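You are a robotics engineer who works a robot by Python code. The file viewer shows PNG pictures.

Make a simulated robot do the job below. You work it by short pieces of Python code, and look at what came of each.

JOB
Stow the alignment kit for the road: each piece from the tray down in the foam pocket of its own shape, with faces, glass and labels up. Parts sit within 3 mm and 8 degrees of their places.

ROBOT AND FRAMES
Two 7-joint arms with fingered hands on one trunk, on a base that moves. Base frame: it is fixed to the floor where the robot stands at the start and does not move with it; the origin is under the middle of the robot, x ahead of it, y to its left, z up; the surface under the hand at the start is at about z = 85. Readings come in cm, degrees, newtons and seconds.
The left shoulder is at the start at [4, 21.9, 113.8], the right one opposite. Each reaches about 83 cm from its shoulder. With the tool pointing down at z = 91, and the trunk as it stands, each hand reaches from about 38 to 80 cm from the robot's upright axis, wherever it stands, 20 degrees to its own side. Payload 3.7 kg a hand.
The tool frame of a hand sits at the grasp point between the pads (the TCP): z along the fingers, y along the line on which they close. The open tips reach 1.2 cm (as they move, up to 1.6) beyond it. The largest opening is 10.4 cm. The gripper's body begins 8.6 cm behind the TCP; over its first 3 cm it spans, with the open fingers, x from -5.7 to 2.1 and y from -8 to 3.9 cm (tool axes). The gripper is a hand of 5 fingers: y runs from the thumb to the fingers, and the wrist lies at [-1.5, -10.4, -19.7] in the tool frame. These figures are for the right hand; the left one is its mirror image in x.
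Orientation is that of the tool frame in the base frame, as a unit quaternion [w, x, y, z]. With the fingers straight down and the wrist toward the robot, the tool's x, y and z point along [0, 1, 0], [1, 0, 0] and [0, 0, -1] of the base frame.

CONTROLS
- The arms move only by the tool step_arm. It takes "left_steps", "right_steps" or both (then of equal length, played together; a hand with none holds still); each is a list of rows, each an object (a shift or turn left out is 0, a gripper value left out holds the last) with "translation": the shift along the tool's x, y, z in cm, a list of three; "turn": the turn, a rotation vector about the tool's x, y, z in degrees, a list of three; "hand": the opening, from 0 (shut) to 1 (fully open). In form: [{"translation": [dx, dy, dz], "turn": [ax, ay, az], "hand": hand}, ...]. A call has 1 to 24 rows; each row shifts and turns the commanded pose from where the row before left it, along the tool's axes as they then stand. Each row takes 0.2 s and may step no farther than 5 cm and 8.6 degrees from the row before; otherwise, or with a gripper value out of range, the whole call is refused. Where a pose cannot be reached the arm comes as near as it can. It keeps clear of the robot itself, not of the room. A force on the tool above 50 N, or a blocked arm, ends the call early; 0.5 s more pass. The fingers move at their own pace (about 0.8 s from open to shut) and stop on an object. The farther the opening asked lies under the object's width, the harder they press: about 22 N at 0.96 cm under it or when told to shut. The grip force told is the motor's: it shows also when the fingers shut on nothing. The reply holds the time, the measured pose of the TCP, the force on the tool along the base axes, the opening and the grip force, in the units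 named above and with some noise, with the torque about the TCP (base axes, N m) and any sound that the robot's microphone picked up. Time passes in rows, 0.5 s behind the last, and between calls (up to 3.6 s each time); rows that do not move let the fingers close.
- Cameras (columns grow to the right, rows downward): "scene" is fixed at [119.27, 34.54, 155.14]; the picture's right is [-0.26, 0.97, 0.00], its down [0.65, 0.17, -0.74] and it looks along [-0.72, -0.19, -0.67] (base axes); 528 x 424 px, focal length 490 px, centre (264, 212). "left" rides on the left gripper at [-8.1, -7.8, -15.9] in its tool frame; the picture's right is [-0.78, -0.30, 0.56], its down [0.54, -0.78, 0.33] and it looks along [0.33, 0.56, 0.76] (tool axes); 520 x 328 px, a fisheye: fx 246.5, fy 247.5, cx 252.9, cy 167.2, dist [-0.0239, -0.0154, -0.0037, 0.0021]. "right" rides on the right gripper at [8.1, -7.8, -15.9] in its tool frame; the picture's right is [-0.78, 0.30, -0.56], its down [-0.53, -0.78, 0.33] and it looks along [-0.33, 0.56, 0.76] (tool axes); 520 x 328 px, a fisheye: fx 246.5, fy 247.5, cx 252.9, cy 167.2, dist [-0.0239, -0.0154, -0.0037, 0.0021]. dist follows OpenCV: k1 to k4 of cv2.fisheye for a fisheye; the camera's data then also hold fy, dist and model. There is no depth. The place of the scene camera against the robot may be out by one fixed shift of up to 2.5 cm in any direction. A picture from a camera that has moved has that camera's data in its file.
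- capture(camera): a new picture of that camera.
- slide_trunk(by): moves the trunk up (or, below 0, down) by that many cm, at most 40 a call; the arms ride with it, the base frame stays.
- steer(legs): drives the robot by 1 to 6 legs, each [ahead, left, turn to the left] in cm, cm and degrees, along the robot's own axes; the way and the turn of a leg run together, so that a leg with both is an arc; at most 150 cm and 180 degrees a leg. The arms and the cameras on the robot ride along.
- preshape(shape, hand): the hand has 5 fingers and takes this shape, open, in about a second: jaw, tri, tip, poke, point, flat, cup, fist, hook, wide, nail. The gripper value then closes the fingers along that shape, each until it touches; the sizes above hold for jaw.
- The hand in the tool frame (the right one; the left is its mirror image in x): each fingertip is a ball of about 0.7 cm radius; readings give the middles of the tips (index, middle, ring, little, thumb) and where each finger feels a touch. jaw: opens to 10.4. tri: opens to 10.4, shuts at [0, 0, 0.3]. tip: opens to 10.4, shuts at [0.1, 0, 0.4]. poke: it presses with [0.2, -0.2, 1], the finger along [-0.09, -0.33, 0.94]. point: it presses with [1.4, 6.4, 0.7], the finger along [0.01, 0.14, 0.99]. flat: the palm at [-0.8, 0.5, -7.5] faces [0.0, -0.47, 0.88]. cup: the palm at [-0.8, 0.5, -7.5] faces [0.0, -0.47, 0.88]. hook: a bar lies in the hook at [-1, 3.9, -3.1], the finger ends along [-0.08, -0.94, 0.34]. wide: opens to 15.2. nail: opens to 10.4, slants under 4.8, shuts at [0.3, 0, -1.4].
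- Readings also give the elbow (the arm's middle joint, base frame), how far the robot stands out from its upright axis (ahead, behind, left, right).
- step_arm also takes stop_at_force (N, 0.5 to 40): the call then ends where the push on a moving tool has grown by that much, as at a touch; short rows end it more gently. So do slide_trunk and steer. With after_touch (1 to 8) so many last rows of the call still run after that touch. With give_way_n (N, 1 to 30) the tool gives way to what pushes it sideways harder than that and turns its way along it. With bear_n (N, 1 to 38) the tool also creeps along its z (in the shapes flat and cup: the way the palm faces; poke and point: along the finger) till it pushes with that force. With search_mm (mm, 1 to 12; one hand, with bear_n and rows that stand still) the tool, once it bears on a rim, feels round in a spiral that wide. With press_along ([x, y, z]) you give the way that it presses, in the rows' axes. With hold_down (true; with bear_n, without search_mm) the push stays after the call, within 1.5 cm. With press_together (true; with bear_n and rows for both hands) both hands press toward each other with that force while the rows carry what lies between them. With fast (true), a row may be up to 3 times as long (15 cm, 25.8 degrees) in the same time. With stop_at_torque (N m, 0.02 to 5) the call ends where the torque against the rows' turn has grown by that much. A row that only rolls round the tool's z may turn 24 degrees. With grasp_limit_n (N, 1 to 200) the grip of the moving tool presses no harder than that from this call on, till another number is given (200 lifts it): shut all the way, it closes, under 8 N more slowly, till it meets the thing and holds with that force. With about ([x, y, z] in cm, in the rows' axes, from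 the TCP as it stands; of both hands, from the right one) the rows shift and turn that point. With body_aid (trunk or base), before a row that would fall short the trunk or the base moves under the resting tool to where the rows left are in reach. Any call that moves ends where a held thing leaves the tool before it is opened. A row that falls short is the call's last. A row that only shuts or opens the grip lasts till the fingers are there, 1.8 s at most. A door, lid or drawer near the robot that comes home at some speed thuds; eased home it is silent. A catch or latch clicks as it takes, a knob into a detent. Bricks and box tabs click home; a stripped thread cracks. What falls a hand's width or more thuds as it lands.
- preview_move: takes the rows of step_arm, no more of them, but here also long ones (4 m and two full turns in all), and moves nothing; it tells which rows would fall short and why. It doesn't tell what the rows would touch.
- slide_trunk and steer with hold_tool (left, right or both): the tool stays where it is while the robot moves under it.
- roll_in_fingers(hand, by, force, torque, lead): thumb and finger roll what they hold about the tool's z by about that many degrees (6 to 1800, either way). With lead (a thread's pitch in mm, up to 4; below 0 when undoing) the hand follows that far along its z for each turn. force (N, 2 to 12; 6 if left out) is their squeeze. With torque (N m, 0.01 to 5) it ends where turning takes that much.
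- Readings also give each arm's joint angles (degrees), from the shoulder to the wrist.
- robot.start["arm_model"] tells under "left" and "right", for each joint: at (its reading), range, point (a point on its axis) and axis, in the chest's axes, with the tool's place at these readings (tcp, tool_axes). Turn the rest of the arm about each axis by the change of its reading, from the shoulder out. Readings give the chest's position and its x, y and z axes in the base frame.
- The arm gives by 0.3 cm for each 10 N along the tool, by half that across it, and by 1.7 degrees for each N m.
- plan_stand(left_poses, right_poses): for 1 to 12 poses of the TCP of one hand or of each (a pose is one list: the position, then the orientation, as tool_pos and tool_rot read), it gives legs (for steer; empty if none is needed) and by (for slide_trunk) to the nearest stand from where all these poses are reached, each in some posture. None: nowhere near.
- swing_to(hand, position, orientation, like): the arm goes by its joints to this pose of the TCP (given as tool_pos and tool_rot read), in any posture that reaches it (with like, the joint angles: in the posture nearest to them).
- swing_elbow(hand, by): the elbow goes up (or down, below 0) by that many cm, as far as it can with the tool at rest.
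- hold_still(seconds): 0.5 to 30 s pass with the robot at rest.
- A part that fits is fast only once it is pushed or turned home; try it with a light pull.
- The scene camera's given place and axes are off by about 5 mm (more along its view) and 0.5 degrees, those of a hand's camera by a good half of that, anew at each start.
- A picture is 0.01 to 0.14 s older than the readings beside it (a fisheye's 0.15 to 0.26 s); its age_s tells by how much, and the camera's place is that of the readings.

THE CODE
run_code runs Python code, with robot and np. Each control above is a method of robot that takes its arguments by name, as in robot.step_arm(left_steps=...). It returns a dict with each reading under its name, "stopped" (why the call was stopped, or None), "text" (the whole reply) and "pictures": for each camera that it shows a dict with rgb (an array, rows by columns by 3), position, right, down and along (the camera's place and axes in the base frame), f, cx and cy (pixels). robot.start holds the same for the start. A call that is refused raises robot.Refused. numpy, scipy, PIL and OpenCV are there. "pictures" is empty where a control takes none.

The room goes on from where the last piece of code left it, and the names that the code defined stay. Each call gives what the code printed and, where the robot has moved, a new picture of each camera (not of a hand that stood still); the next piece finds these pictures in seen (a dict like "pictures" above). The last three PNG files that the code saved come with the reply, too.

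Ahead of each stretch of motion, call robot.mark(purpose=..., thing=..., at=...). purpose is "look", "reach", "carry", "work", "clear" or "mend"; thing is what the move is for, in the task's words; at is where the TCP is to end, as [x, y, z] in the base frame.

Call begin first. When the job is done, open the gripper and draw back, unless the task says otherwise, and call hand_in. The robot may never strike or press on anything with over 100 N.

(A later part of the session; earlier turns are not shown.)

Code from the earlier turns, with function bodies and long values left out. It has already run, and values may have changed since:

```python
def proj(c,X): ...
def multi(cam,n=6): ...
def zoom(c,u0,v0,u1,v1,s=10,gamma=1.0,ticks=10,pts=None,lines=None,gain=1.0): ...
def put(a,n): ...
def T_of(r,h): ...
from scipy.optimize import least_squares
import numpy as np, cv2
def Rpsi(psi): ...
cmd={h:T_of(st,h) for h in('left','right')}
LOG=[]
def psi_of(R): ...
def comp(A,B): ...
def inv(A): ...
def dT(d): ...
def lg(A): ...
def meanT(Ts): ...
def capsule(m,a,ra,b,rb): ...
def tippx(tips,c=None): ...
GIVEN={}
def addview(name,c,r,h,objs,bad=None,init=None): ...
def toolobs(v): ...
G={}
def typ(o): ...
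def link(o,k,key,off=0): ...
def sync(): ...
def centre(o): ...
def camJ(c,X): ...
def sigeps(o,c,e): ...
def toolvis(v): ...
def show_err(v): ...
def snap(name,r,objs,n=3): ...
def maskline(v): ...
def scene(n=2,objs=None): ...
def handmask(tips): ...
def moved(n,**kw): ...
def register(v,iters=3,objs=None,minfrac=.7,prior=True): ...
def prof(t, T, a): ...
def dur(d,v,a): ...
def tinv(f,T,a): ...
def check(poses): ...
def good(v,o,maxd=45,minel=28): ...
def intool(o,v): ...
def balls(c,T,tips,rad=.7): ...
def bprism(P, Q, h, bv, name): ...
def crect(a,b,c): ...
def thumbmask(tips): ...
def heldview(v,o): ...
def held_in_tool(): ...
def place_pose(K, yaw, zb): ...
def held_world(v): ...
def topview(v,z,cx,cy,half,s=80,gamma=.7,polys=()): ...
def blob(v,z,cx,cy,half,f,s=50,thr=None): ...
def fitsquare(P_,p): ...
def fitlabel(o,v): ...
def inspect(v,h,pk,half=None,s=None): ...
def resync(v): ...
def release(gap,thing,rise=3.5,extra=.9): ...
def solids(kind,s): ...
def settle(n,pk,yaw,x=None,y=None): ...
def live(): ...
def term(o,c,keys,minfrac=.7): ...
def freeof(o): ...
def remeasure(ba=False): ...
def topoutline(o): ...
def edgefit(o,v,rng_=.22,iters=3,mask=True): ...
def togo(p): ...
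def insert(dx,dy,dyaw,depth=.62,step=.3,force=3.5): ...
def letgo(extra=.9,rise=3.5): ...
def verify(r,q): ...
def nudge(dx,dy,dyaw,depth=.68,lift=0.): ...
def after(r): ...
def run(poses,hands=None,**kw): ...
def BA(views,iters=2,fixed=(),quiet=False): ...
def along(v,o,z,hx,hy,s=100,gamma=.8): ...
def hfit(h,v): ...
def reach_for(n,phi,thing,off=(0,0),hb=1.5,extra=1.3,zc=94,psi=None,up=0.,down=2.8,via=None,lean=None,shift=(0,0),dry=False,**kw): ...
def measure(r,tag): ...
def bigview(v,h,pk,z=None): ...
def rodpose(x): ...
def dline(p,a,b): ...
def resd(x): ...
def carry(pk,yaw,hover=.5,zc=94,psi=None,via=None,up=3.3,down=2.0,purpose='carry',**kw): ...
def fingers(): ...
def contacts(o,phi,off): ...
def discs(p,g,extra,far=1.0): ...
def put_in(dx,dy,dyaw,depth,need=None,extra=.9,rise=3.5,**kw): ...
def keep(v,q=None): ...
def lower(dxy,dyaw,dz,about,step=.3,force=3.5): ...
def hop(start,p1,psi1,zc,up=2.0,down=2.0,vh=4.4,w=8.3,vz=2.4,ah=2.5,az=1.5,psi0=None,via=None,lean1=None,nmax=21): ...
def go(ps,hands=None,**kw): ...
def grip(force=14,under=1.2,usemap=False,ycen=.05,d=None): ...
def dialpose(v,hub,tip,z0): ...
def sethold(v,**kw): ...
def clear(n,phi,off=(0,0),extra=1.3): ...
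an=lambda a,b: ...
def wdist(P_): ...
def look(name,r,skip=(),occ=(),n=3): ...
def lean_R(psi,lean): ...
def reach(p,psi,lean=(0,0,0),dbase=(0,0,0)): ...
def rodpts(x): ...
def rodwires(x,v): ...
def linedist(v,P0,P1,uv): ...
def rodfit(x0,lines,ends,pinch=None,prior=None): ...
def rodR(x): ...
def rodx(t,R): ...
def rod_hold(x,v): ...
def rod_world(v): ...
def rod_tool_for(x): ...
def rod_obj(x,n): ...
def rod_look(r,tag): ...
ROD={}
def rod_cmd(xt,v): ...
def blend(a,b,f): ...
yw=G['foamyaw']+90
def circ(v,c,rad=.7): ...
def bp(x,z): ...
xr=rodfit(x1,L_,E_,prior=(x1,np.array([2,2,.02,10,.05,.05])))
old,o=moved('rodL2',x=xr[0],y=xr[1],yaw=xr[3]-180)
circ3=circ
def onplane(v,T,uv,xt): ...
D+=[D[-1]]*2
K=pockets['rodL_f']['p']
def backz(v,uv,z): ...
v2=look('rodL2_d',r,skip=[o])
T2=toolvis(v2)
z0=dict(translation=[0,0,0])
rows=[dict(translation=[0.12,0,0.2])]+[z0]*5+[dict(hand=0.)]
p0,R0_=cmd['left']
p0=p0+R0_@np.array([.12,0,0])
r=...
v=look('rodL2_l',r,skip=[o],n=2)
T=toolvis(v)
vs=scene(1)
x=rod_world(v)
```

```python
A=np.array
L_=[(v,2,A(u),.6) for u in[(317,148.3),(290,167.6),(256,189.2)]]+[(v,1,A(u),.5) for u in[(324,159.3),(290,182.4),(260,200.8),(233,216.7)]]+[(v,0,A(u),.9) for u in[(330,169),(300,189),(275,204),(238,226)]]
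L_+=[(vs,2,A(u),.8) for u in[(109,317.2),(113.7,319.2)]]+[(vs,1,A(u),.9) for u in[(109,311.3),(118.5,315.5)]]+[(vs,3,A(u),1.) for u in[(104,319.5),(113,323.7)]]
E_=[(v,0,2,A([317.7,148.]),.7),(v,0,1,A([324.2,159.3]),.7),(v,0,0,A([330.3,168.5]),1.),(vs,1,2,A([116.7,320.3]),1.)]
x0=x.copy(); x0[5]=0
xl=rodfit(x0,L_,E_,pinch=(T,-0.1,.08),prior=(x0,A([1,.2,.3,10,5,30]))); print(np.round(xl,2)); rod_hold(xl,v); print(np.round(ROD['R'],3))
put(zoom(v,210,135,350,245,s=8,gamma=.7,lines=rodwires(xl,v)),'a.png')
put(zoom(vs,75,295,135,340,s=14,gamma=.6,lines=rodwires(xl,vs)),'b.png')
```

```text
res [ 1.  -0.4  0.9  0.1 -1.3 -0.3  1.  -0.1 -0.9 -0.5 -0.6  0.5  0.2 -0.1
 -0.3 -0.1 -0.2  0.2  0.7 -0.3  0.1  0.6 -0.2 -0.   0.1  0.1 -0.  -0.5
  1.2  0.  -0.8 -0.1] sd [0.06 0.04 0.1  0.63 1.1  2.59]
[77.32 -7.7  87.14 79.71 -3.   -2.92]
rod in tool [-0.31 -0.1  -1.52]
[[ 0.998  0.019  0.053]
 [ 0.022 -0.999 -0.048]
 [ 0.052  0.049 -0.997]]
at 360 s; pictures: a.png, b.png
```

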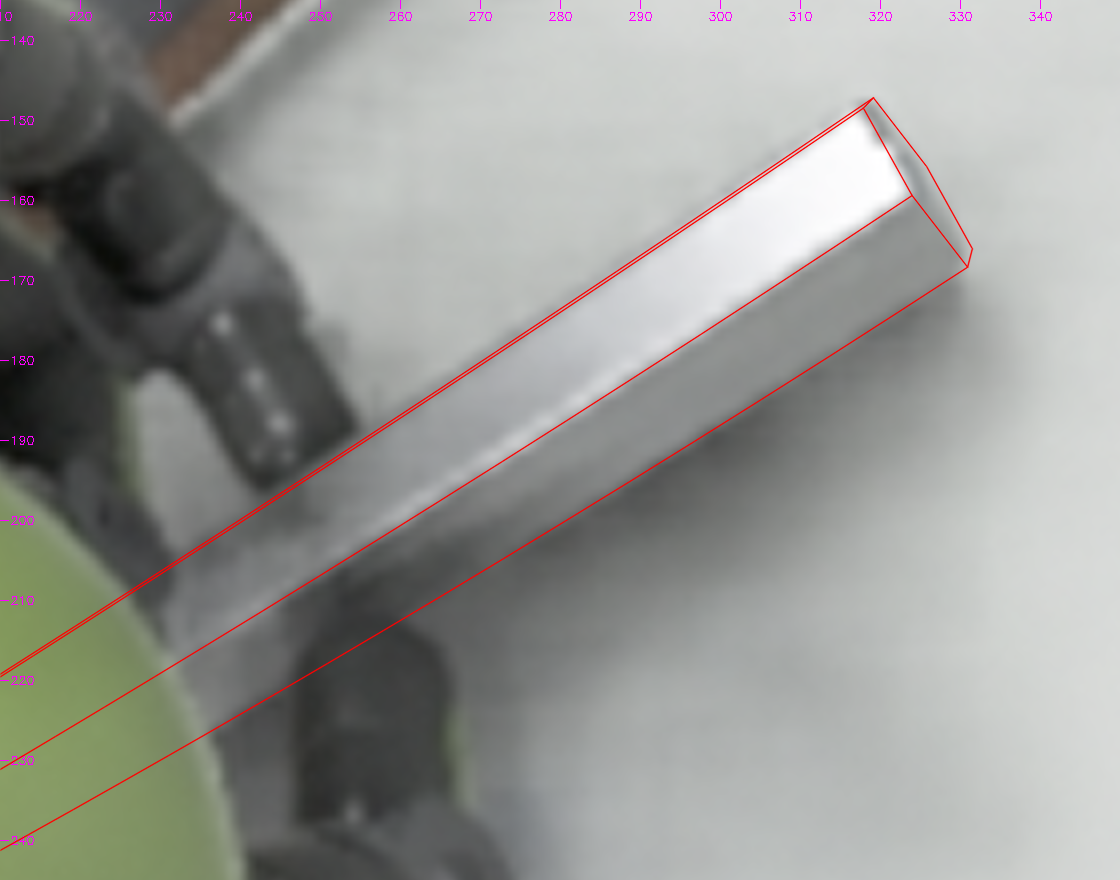

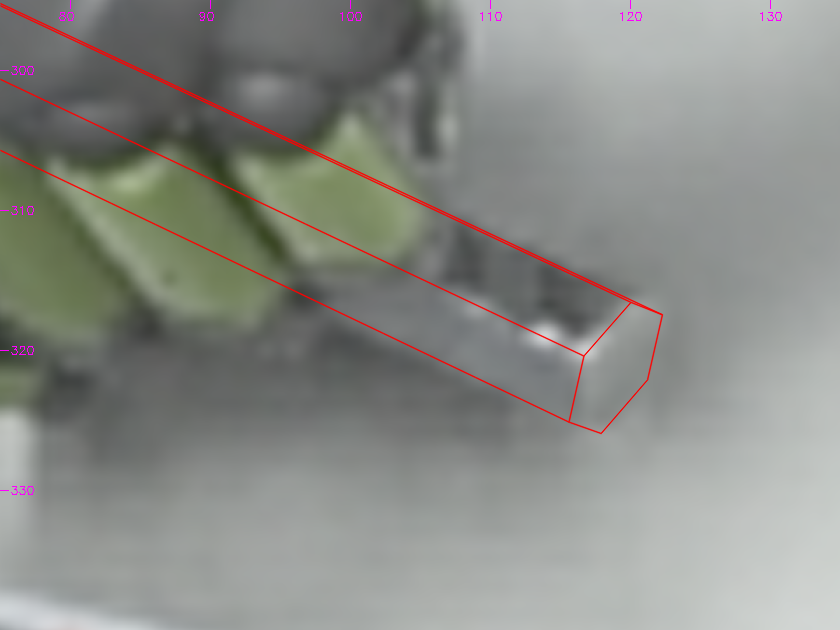

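```python
ROD['t']=np.array([-0.29,-0.11,-1.40])
ln=(4,8.5,0)
ps=2.0
for _ in range(3):
    xh=rodx(np.zeros(3),lean_R(ps,ln)@ROD['R']); ps+=yw-xh[3]
Rh=lean_R(ps,ln); xh=rodx(np.zeros(3),Rh@ROD['R']); print('psi',ps,'rod attitude',np.round(xh,1))
zc_=G['ZF']+0.7-rodpts(xh)[...,2].min()
OFF=np.array([0.45,-0.05,-0.35])
ph=np.array([K['x'],K['y']+.25,zc_])-Rh@ROD['t']; print(np.round(ph,2))
C=hop(cmd['left'],ph-OFF,ps-.4,zc=91.9,up=2.6,down=1.6,vz=1.6,ah=3,lean1=ln,nmax=24); print(len(C))
if check(C):
    C+=[C[-1]]*max(0,min(2,24-len(C)))
    r=go(C)
```

```text
psi 1.799160656556822 rod attitude [ 0.   0.   0.  90.5  5.5  1.4]
[77.19 60.12 88.63]
23
t=362.4 STOP stopped in row 9 (left hand): the held thing left the tool; the comman pos [77.33  4.47 91.76] psi -7.5 err [  0.59 -55.7    2.78] F [0.1, 0.0, 0.5] M [0.1, -0.02, 0.01] gap 0.0 grip 0.0 q [91, 20, -94, 86, 57, -70, 65]
at 362 s; pictures: scene, right, left
```

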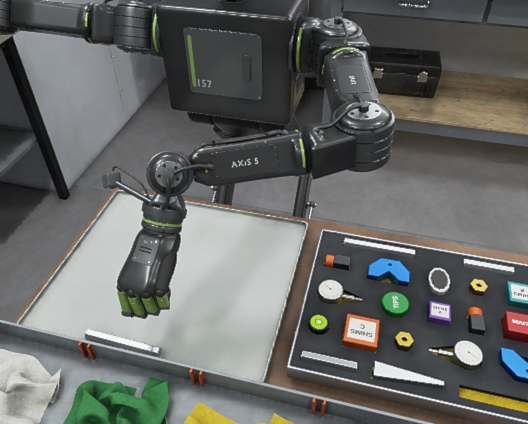

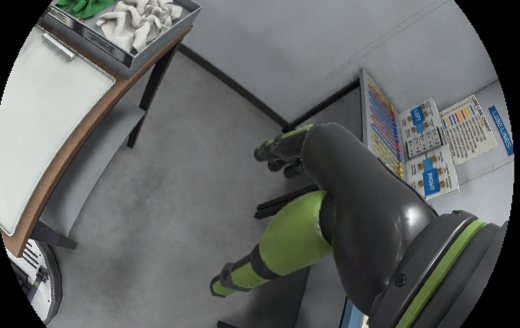

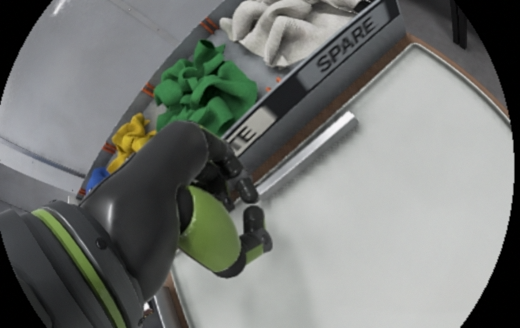

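```python
print(r['text'])
k=8; cmd['left']=C[k]; print(np.round([p for p,R in C[:11]],2))
vs=scene(4)
v=look('rodL2_f',r,skip=[o])
x1=np.array([81.7,0.6,G['ZT']+.76,91,0,0])
put(zoom(v,220,90,380,220,s=7,gamma=.7,lines=rodwires(x1,v)),'a.png')
put(zoom(vs,70,310,180,370,s=10,gamma=.7,lines=rodwires(x1,vs)),'b.png')
```

```text
t: 362.4
left_tool_pos: [77.33, 4.47, 91.76]
left_tool_rot: [-0.009, 0.752, 0.659, 0.01]
left_wrist_force: [0.1, 0.0, 0.5]
left_moment: [0.1, -0.02, 0.01]
left_finger_gap: 0.0
left_gripper_force: 0.0
left_shape: nail
left_fingertips: [[-0.44, 0.52, -1.4], [0.86, -0.41, -4.65], [2.49, -0.74, -5.62], [3.6, -0.72, -6.2], [-0.32, -0.93, -1.52]]
left_joint angles: [90.8, 20.1, -93.6, 85.9, 57.2, -69.8, 65.1]
left_elbow: [53.0, 32.93, 113.22]
right_tool_pos: [62.33, -43.56, 111.71]
right_tool_rot: [-0.002, 0.708, 0.706, 0.001]
right_wrist_force: [0.1, 0.0, 0.2]
right_moment: [0.05, 0.02, 0.02]
right_finger_gap: 10.37
right_gripper_force: 0.1
right_shape: jaw
right_fingertips: [[0.52, 5.88, 0.25], [-1.13, 5.84, 0.38], [-2.8, 5.95, 0.1], [-4.34, 5.72, -1.86], [0.0, -5.95, 0.19]]
right_joint angles: [116.9, 82.8, -83.3, 99.4, -91.8, 86.8, -163.4]
right_elbow: [27.55, -51.24, 116.05]
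left joints allow a turn about the tool's z of: [100.0, -90.0]
trunk travel left (down, up): [-37.0, 10.2]
robot x, y, heading: [18.71, 2.19, -0.1]
stands out: [63.6, 36.4, 37.0, 59.5]
chest position: [18.85, 1.46, 112.93]
chest axes: [[1.0, 0.0002, -0.0021], [-0.0001, 1.0, 0.0038], [0.0021, -0.0038, 1.0]]
stopped in row 9 (left hand): the held thing left the tool; the commanded pose is now the measured one
[[76.8  -7.45 86.51]
 [76.8  -7.45 87.93]
 [76.8  -7.22 89.49]
 [76.8  -5.72 91.03]
 [76.8  -2.81 91.85]
 [76.79  1.32 91.9 ]
 [76.79  5.62 91.9 ]
 [76.78  9.93 91.9 ]
 [76.78 14.23 91.9 ]
 [76.78 18.53 91.9 ]
 [76.77 22.83 91.9 ]]
at 362 s; pictures: a.png, b.png
```

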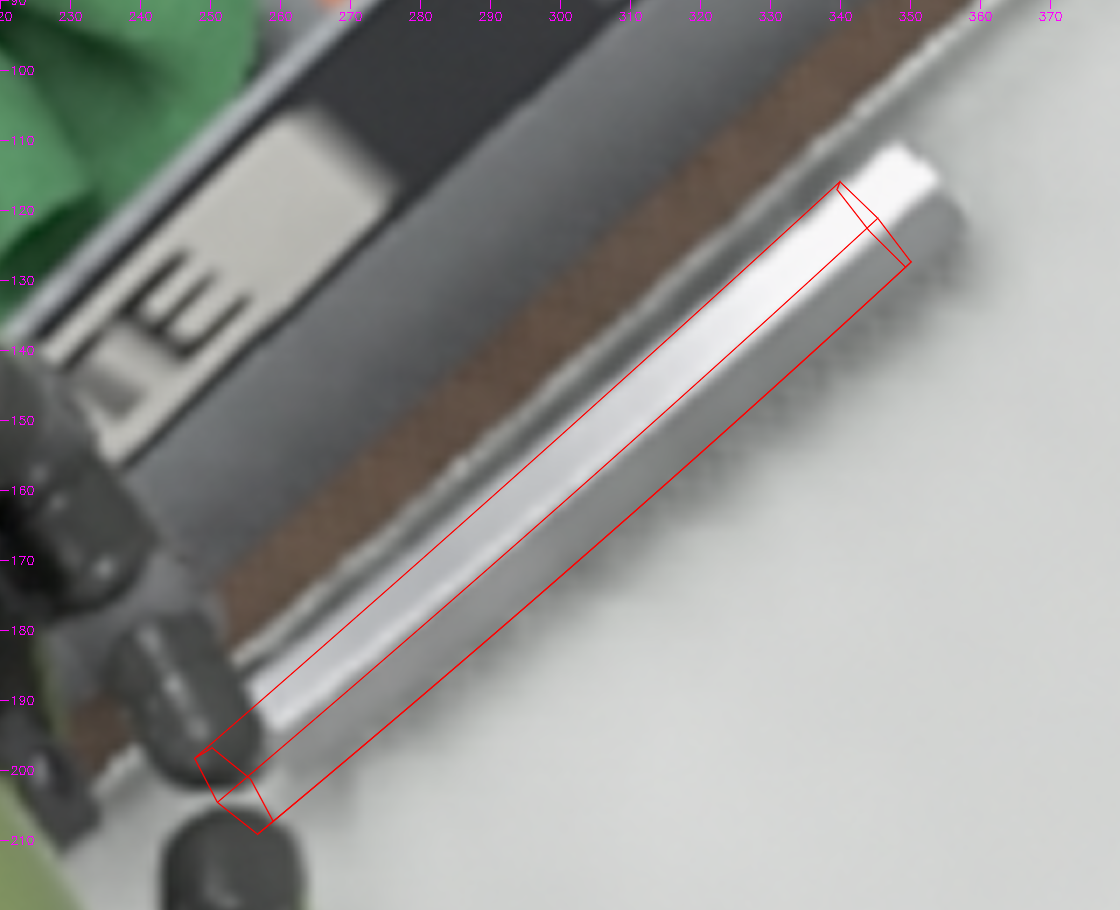

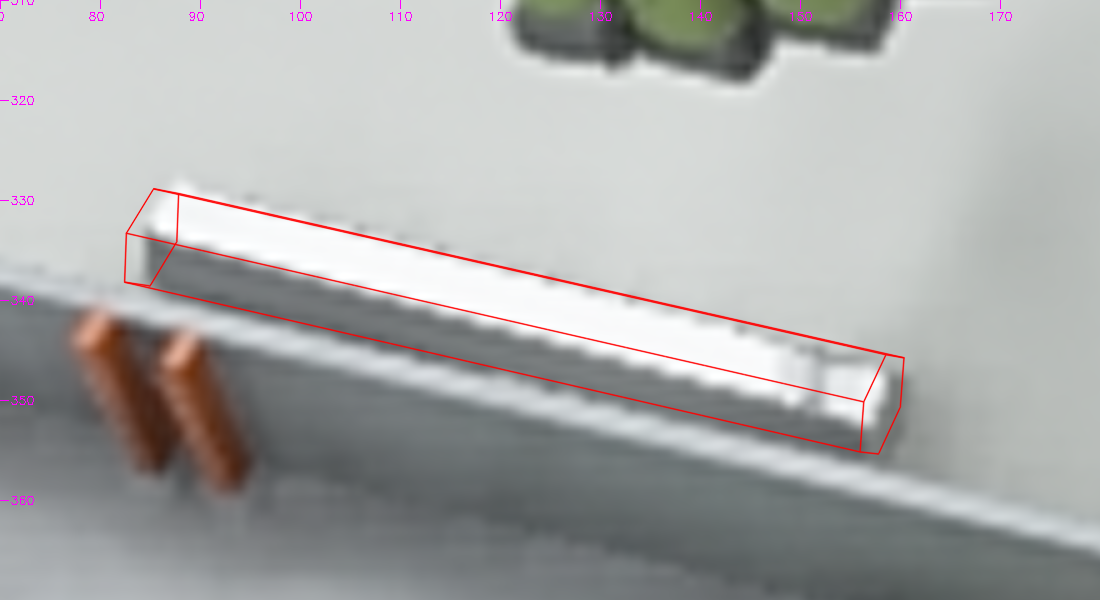

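```python
c,_=multi('left',3)
v=look('rodL2_f2',r,skip=[o])
Tr=comp(v['raw'],inv(GIVEN['left'])); print('from camera',np.round(Tr[0],2),psi_of(Tr[1]),'reply',np.round(v['tool'][0],2),psi_of(v['tool'][1]))
print({k:(np.round(x,2) if k!='rgb' and not isinstance(x,(str,dict)) else '') for k,x in robot.capture(camera='left')['pictures']['left'].items()})
print(robot.capture(camera='left')['text'])
```

```text
from camera [77.48  4.43 91.71] -7.306138993471199 reply [77.33  4.47 91.76] -7.541627019125636
{'position': array([ 68.8 ,  -3.02, 107.5 ]), 'right': array([-0.39, -0.72, -0.58]), 'down': array([-0.7 ,  0.64, -0.32]), 'along': array([ 0.59,  0.28, -0.75]), 'f': np.float64(246.5), 'cx': np.float64(252.9), 'cy': np.float64(167.2), 'fy': np.float64(247.5), 'dist': array([-0.02, -0.02, -0.  ,  0.  ]), 'model': '', 'age_s': np.float64(0.22), 'rgb': ''}
taken
at 362 s; pictures: none, as the robot has not moved
```

```python
vs=scene(4)
L_=[(vs,2,A(u),.5) for u in[(84.7,332.8),(100,337.0),(120,342.0),(140,347.3),(156.5,352.2)]]+[(vs,1,A(u),.6) for u in[(88,327.8),(106,332.8),(125,337.9),(144,342.9)]]
E_=[(vs,0,2,A([84.6,332.8]),.7),(vs,1,2,A([156.8,352.2]),.7)]
xr=rodfit(x1,L_,E_,prior=(x1,np.array([2,2,.02,10,.05,.05]))); print(np.round(xr,2))
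put(zoom(vs,70,310,180,370,s=10,gamma=.9,lines=rodwires(xr,vs)),'b.png')
old,o=moved('rodL2',x=xr[0],y=xr[1],yaw=xr[3]-180)
cmd['left']=meanT([Tr,T_of(r,'left')])
psi=xr[3]-90
Rd=lean_R(psi,(2,0,0)); ball_t=np.array([-.08,5.81,.25])
ballw=np.r_[xr[:2]+1.25*Rpsi(psi)[:2,1]+[0,.15],G['ZT']+3.3]
hov=ballw-Rd@ball_t; print(np.round(hov,2))
p0,R0_=cmd['left']; P_=[blend(cmd['left'],(hov,Rd),f) for f in(.1,.33,.62,.86,.97,1)]
for i,f in enumerate((.0,.1,.35,.7,.93,1)): P_[i][0][2]=p0[2]+f*(hov[2]-p0[2])
P_+=[P_[-1]]*2; print(check(P_))
```

```text
res [ 0.5  0.6 -0.1 -0.3  0.6 -0.7 -0.4 -0.4 -0.5 -0.  -0.4  0.2 -0.2  0.
  0.1  0.  -0.2  0.   0. ] sd [0.03 0.09 0.02 0.35 0.05 0.05]
[81.74  0.85 86.25 88.78  0.    0.  ]
[77.19  1.18 89.25]
True
at 362 s; pictures: scene, b.png
```

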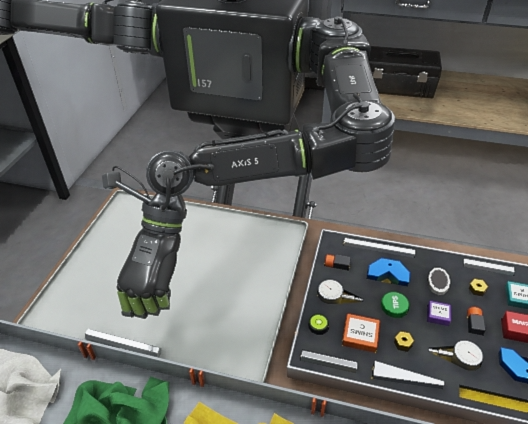

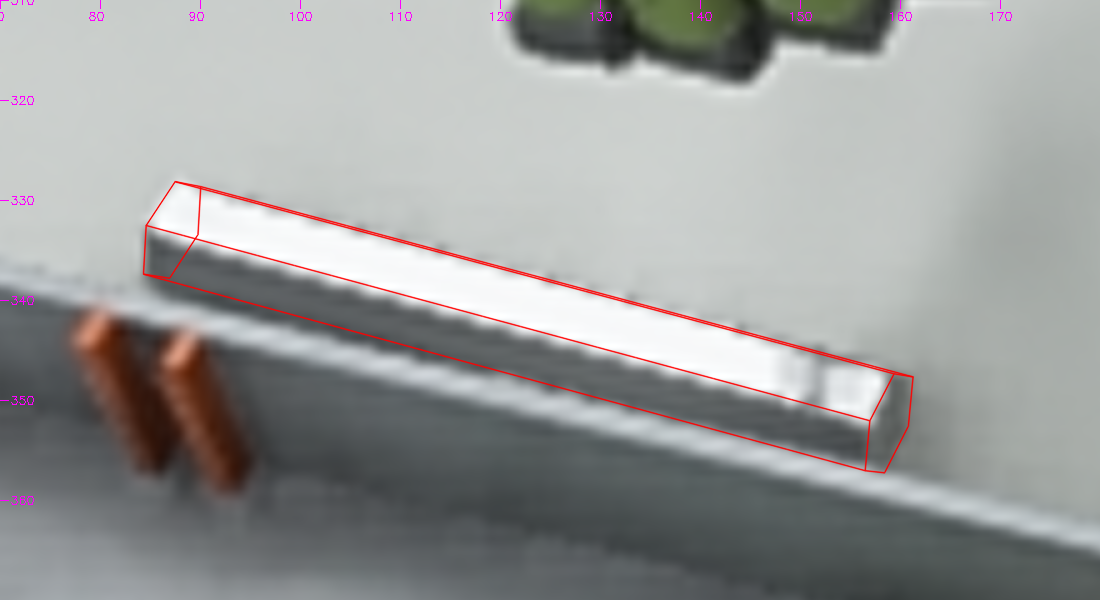

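```python
robot.mark(purpose='mend',thing='long rod that slipped out: draw it off the tray rim again',at=[float(hov[0]),float(hov[1]),87.3])
r=run(P_,[1.0]*len(P_))
v=look('rodL2_g',r,skip=[o]); vs=scene(3); T=toolobs(v); show_err(v); print(r['left_fingertips'])
bw=T[0]+T[1]@np.array(r['left_fingertips'][0]); print('ball',np.round(bw,2),'thumb',np.round(T[0]+T[1]@np.array(r['left_fingertips'][4]),2))
put(zoom(v,200,90,360,220,s=7,gamma=.7,lines=rodwires(xr,v)+[(circ3(v,bw),(0,255,255))]),'a.png')
put(zoom(vs,70,295,180,370,s=10,gamma=.7,lines=rodwires(xr,vs)+[(circ3(vs,bw),(0,255,255))]),'b.png')
```

```text
t=364.2  pos [77.13  1.2  89.21] psi -1.1 err [-0.06  0.02 -0.04] F [-0.3, -0.03, -0.18] M [0.0, 0.03, -0.02] gap 9.05 grip 0.0 q [88, 13, -94, 80, 55, -72, 72]
vis-cmd [-0.07  0.03 -0.04] [-0.15  0.01  0.03]  read-vis [ 0. -0. -0.] [-0.  0. -0.]
[[-0.02, 5.84, 0.2], [0.86, -0.41, -4.65], [2.52, -0.7, -5.54], [3.6, -0.72, -6.2], [0.02, -5.97, 0.09]]
ball [82.95  1.07 88.8 ] thumb [71.15  1.35 89.33]
at 367 s; pictures: scene, right, left, a.png, b.png
```

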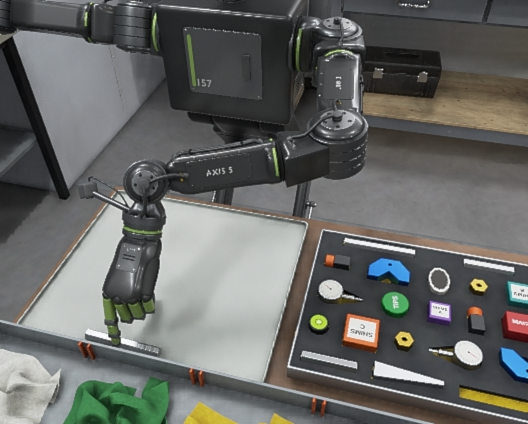

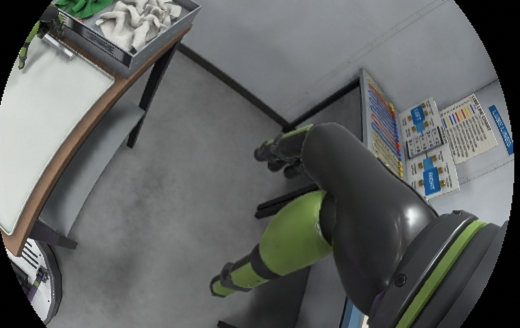

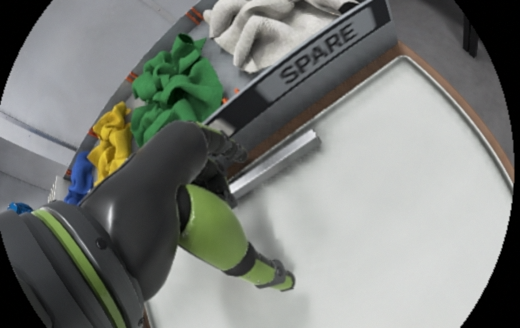

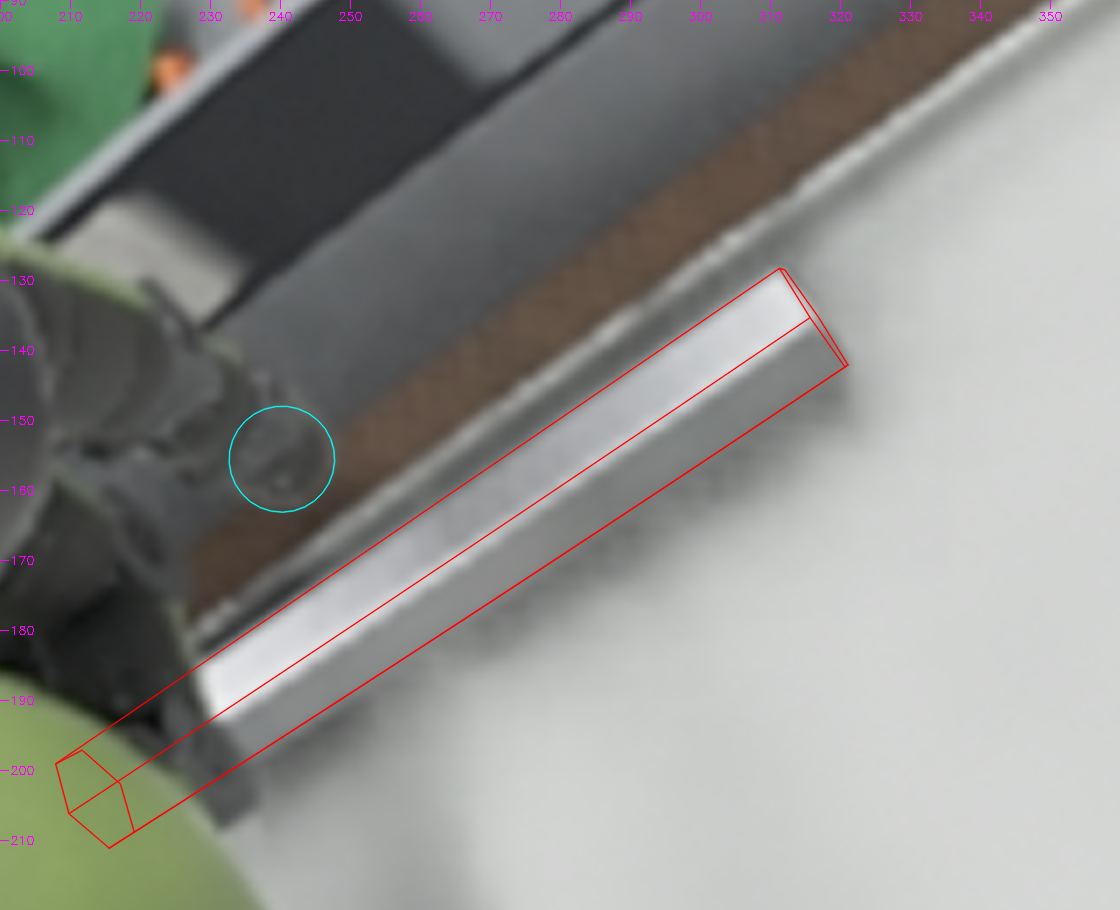

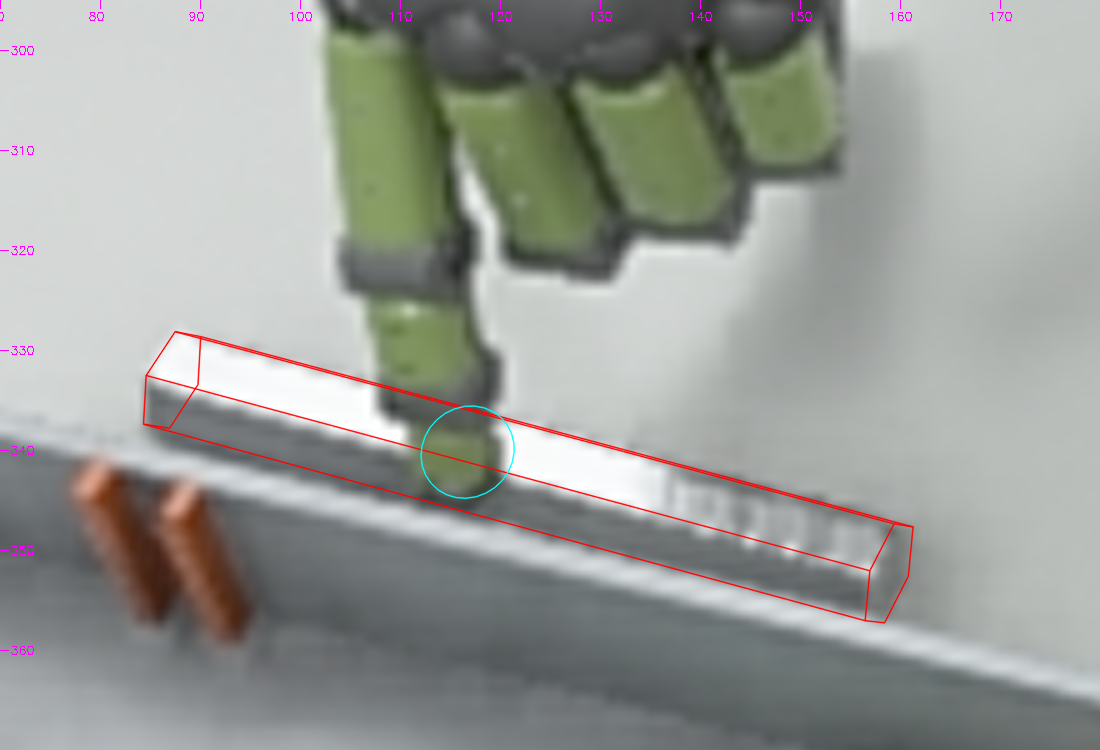

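```python
print([backz(v,u,86.25).tolist() for u in[(290,133.7),(250,164.5),(330,108)]])
p0,R0_=cmd['left']; breal=bw+[0,-0.14,0]
def bp(x,z):
    y=xr[1]-0.03+0.02*(83-x)+0.2*min(1,(83.03-x)/1.5)
    return (p0+np.array([x,y,G['ZT']+z])-breal,R0_)
path=[(83.0,2.85),(83.03,2.37),(83.03,1.9),(82.97,1.58),(82.7,1.42),(82.35,1.2),(81.9,1.1)]+[(x,1.1) for x in np.arange(81.42,77.9,-.48)]+[(77.8,1.1),(77.7,1.1)]
P_=[bp(*q) for q in path]; print(len(P_),check(P_))
r=run(P_,stop_at_force=5)
v=look('rodL2_g1',r,skip=[o]); vs=scene(3); T=toolobs(v); bw=T[0]+T[1]@np.array(r['left_fingertips'][0]); print(np.round(bw,2))
x1=np.array([bw[0]-1.53,xr[1],G['ZT']+.76,xr[3],0,0])
put(zoom(v,200,100,360,220,s=7,gamma=.7,lines=rodwires(x1,v)+[(circ3(v,bw),(0,255,255))]),'a.png')
put(zoom(vs,85,285,195,360,s=10,gamma=.7,lines=rodwires(x1,vs)+[(circ3(vs,bw),(0,255,255))]),'b.png')
```

```text
[[83.5, -3.6], [83.3, 1.6], [83.2, -8.2]]
17 True
t=373.7  pos [72.01  1.38 87.03] psi -1.1 err [ 0.07 -0.   -0.  ] F [0.4, -0.8, -0.3] M [0.03, 0.0, 0.02] gap 8.87 grip 0.0 q [85, 17, -95, 93, 50, -76, 82]
    tips [[-0.14, 4.88, 0.4], [0.86, -0.41, -4.65], [0.02, -5.97, 0.09]] touch [[-0.29, 4.35, 0.61], None, None, None, None]
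[76.89  1.14 86.46]
at 377 s; pictures: scene, left, a.png, b.png
```

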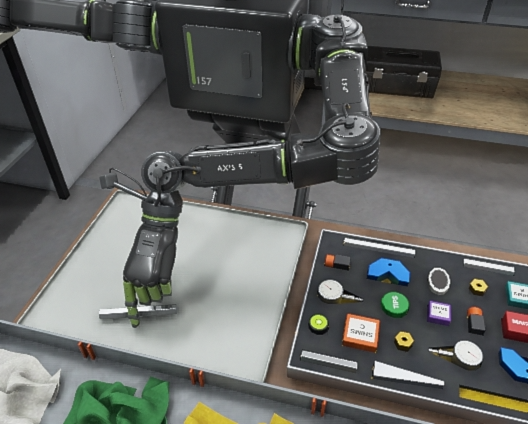

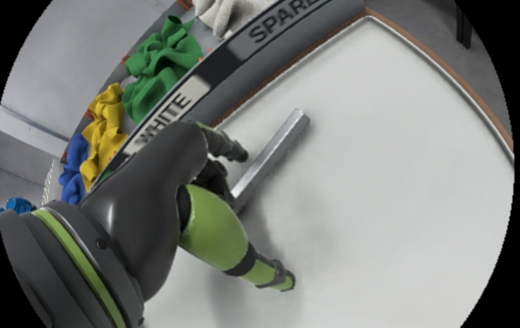

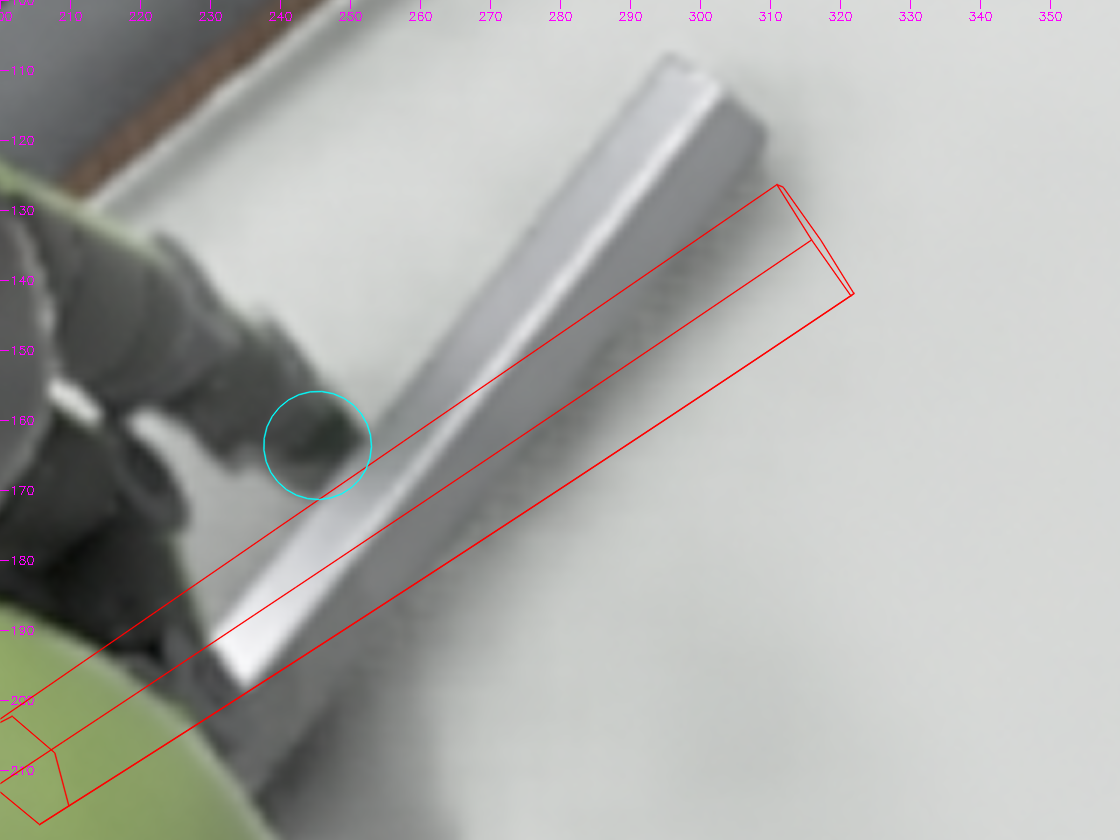

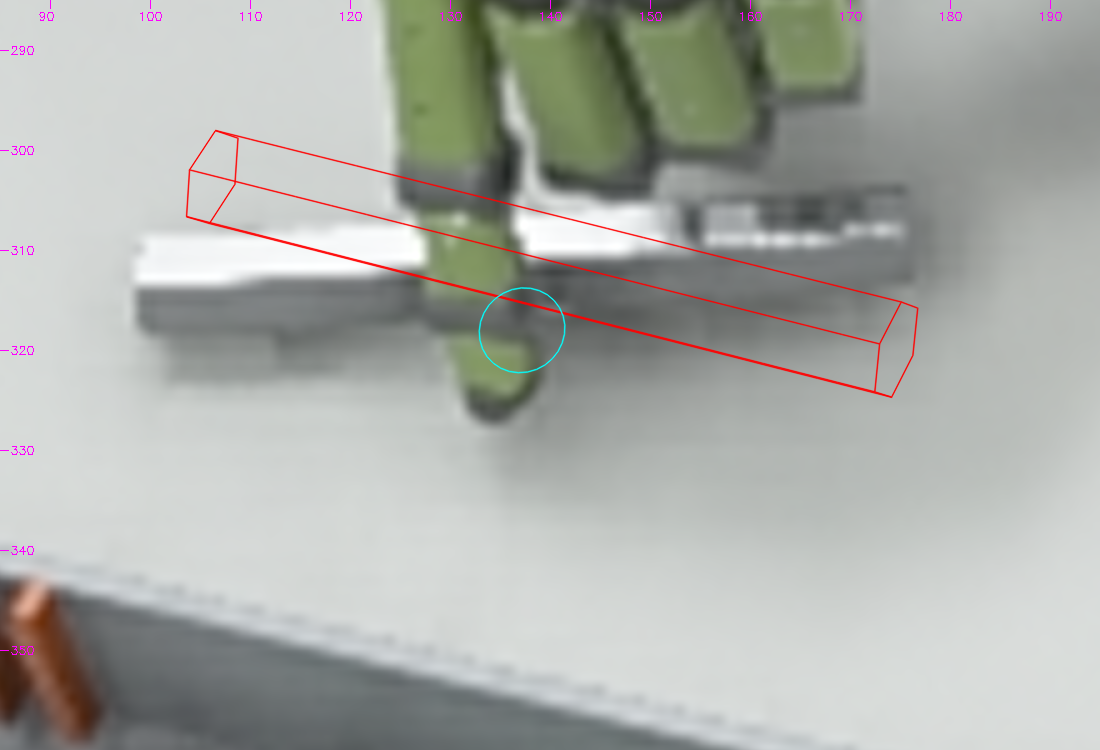

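```python
L_=[(v,2,A(u),.6) for u in[(294.5,108.5),(276,133),(255,160.5),(231,190)]]+[(v,1,A(u),.6) for u in[(303,113.5),(277,146),(257,172),(236,198)]]
L_+=[(vs,2,A(u),.7) for u in[(99,313.7),(120,312.6),(140,311.2),(163,309.5),(174,308.5)]]+[(vs,1,A(u),.7) for u in[(101,308.5),(120,307.3),(145,305.5),(174,303.7)]]
E_=[(v,0,2,A([295,107.8]),.8),(v,0,1,A([303.3,113]),.8),(v,0,0,A([309.7,119]),1.),(vs,0,2,A([98.3,313.7]),.8),(vs,1,2,A([175.5,308.5]),1.)]
x1[3]=109
xr=rodfit(x1,L_,E_,prior=(x1,np.array([2,2,.02,10,.05,.05]))); print(np.round(xr,2))
put(zoom(v,200,100,360,220,s=7,gamma=.7,lines=rodwires(xr,v)),'a.png')
put(zoom(vs,85,285,195,360,s=10,gamma=.7,lines=rodwires(xr,vs)),'b.png')
print(reach([75.8,1,85],xr[3]-90,(7,0,0)))
```

```text
res [ 1.5  0.5 -0.3  1.  -1.2 -0.5 -1.1 -0.5  0.4  0.9  0.9  0.8  0.4 -0.8
 -0.7 -0.8 -0.5  0.8  0.8 -0.7 -0.4  0.   0.2 -0.4 -0.3 -0.4 -0.4  0.1
 -0.2 -0.2  0.1 -0.1 -0. ] sd [0.03 0.04 0.02 0.28 0.05 0.05]
[ 75.48   0.54  86.25 109.79  -0.    -0.  ]
e 0.00 margin 27 q [75, 7, -82, 72, 44, -88, 84]
at 377 s; pictures: a.png, b.png
```

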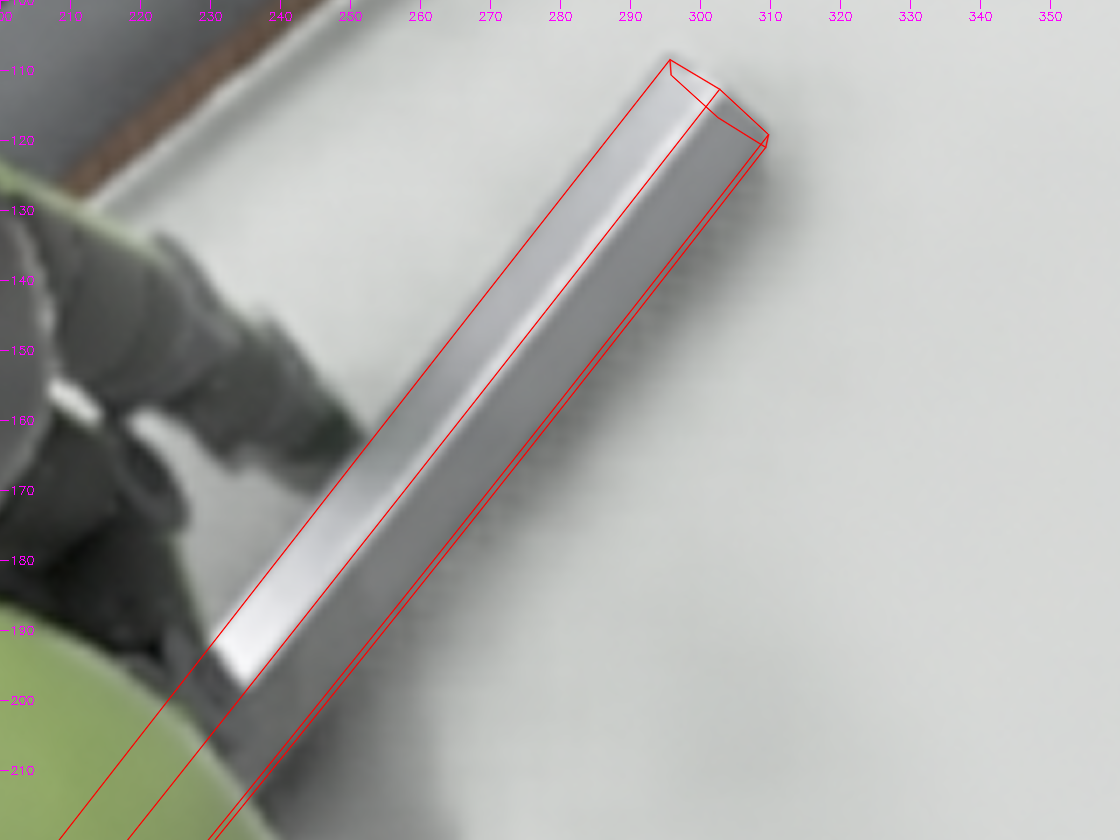

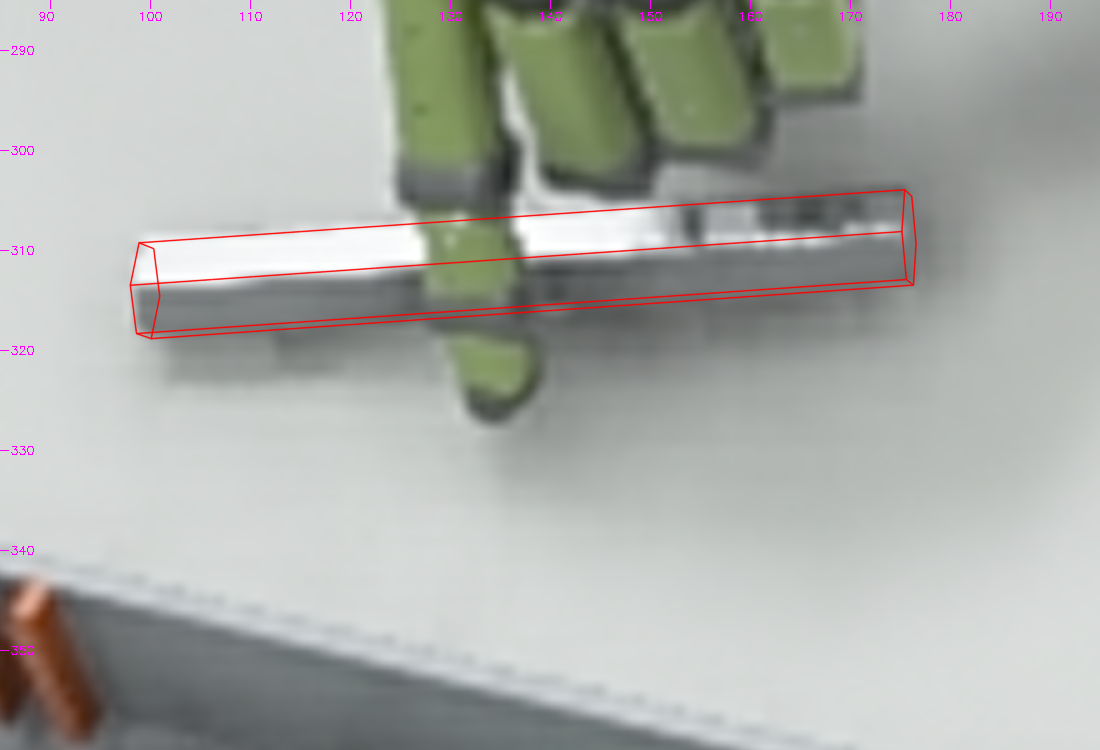

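```python
old,o=moved('rodL2',x=xr[0],y=xr[1],yaw=xr[3]-180)
psi=xr[3]-90; Rg=lean_R(psi,(6,0,0)); tg=xr[:3]-Rg@np.array([-0.28,-0.08,-1.3]); print(np.round(tg,2))
hov=tg+[-0.05,0,1.55]; st_=cmd['left']
fs=[.1,.33,.6,.84,.96,1,1,1,1,1]; zs=[87.25,87.6,87.8,87.8,87.6,87.15,86.7,hov[2],hov[2],hov[2]]
P_=[]
for f,z in zip(fs,zs):
    p,R=blend(st_,(hov,Rg),f); p[2]=z; P_.append((p,R))
print(check(P_))
robot.mark(purpose='mend',thing='long rod: pinch it anew',at=[float(x) for x in tg])
r=run(P_,[1,1,1]+[2.8/10.4]*7)
v=look('rodL2_h2',r,skip=[o]); vs=scene(2); show_err(v); T=toolvis(v)
print('rod in tool',np.round(T[1].T@(xr[:3]-T[0]),2), r['left_fingertips'])
put(zoom(v,190,130,360,290,s=6,gamma=.7,lines=rodwires(xr,v)+balls(v,T,r['left_fingertips'])),'a.png')
put(zoom(vs,85,275,195,350,s=10,gamma=.7,lines=rodwires(xr,vs)+balls(vs,T,r['left_fingertips'])),'b.png')
```

```text
[75.33  0.78 84.95]
True
t=381.7  pos [75.43  0.86 86.35] psi 20.0 err [ 0.15  0.08 -0.15] F [-0.22, -0.11, -0.02] M [0.0, 0.02, 0.01] gap 2.82 grip 0.1 q [85, 7, -94, 76, 55, -84, 92]
vis-cmd [ 0.14  0.1  -0.1 ] [ 0.02 -0.03  0.16]  read-vis [ 0. -0. -0.] [ 0.  0. -0.]
rod in tool [-0.34 -0.05  0.15] [[-0.21, 2.09, -1.34], [0.86, -0.41, -4.65], [2.52, -0.7, -5.54], [3.6, -0.72, -6.2], [-0.2, -2.34, -1.53]]
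at 382 s; pictures: scene, left, a.png, b.png
```

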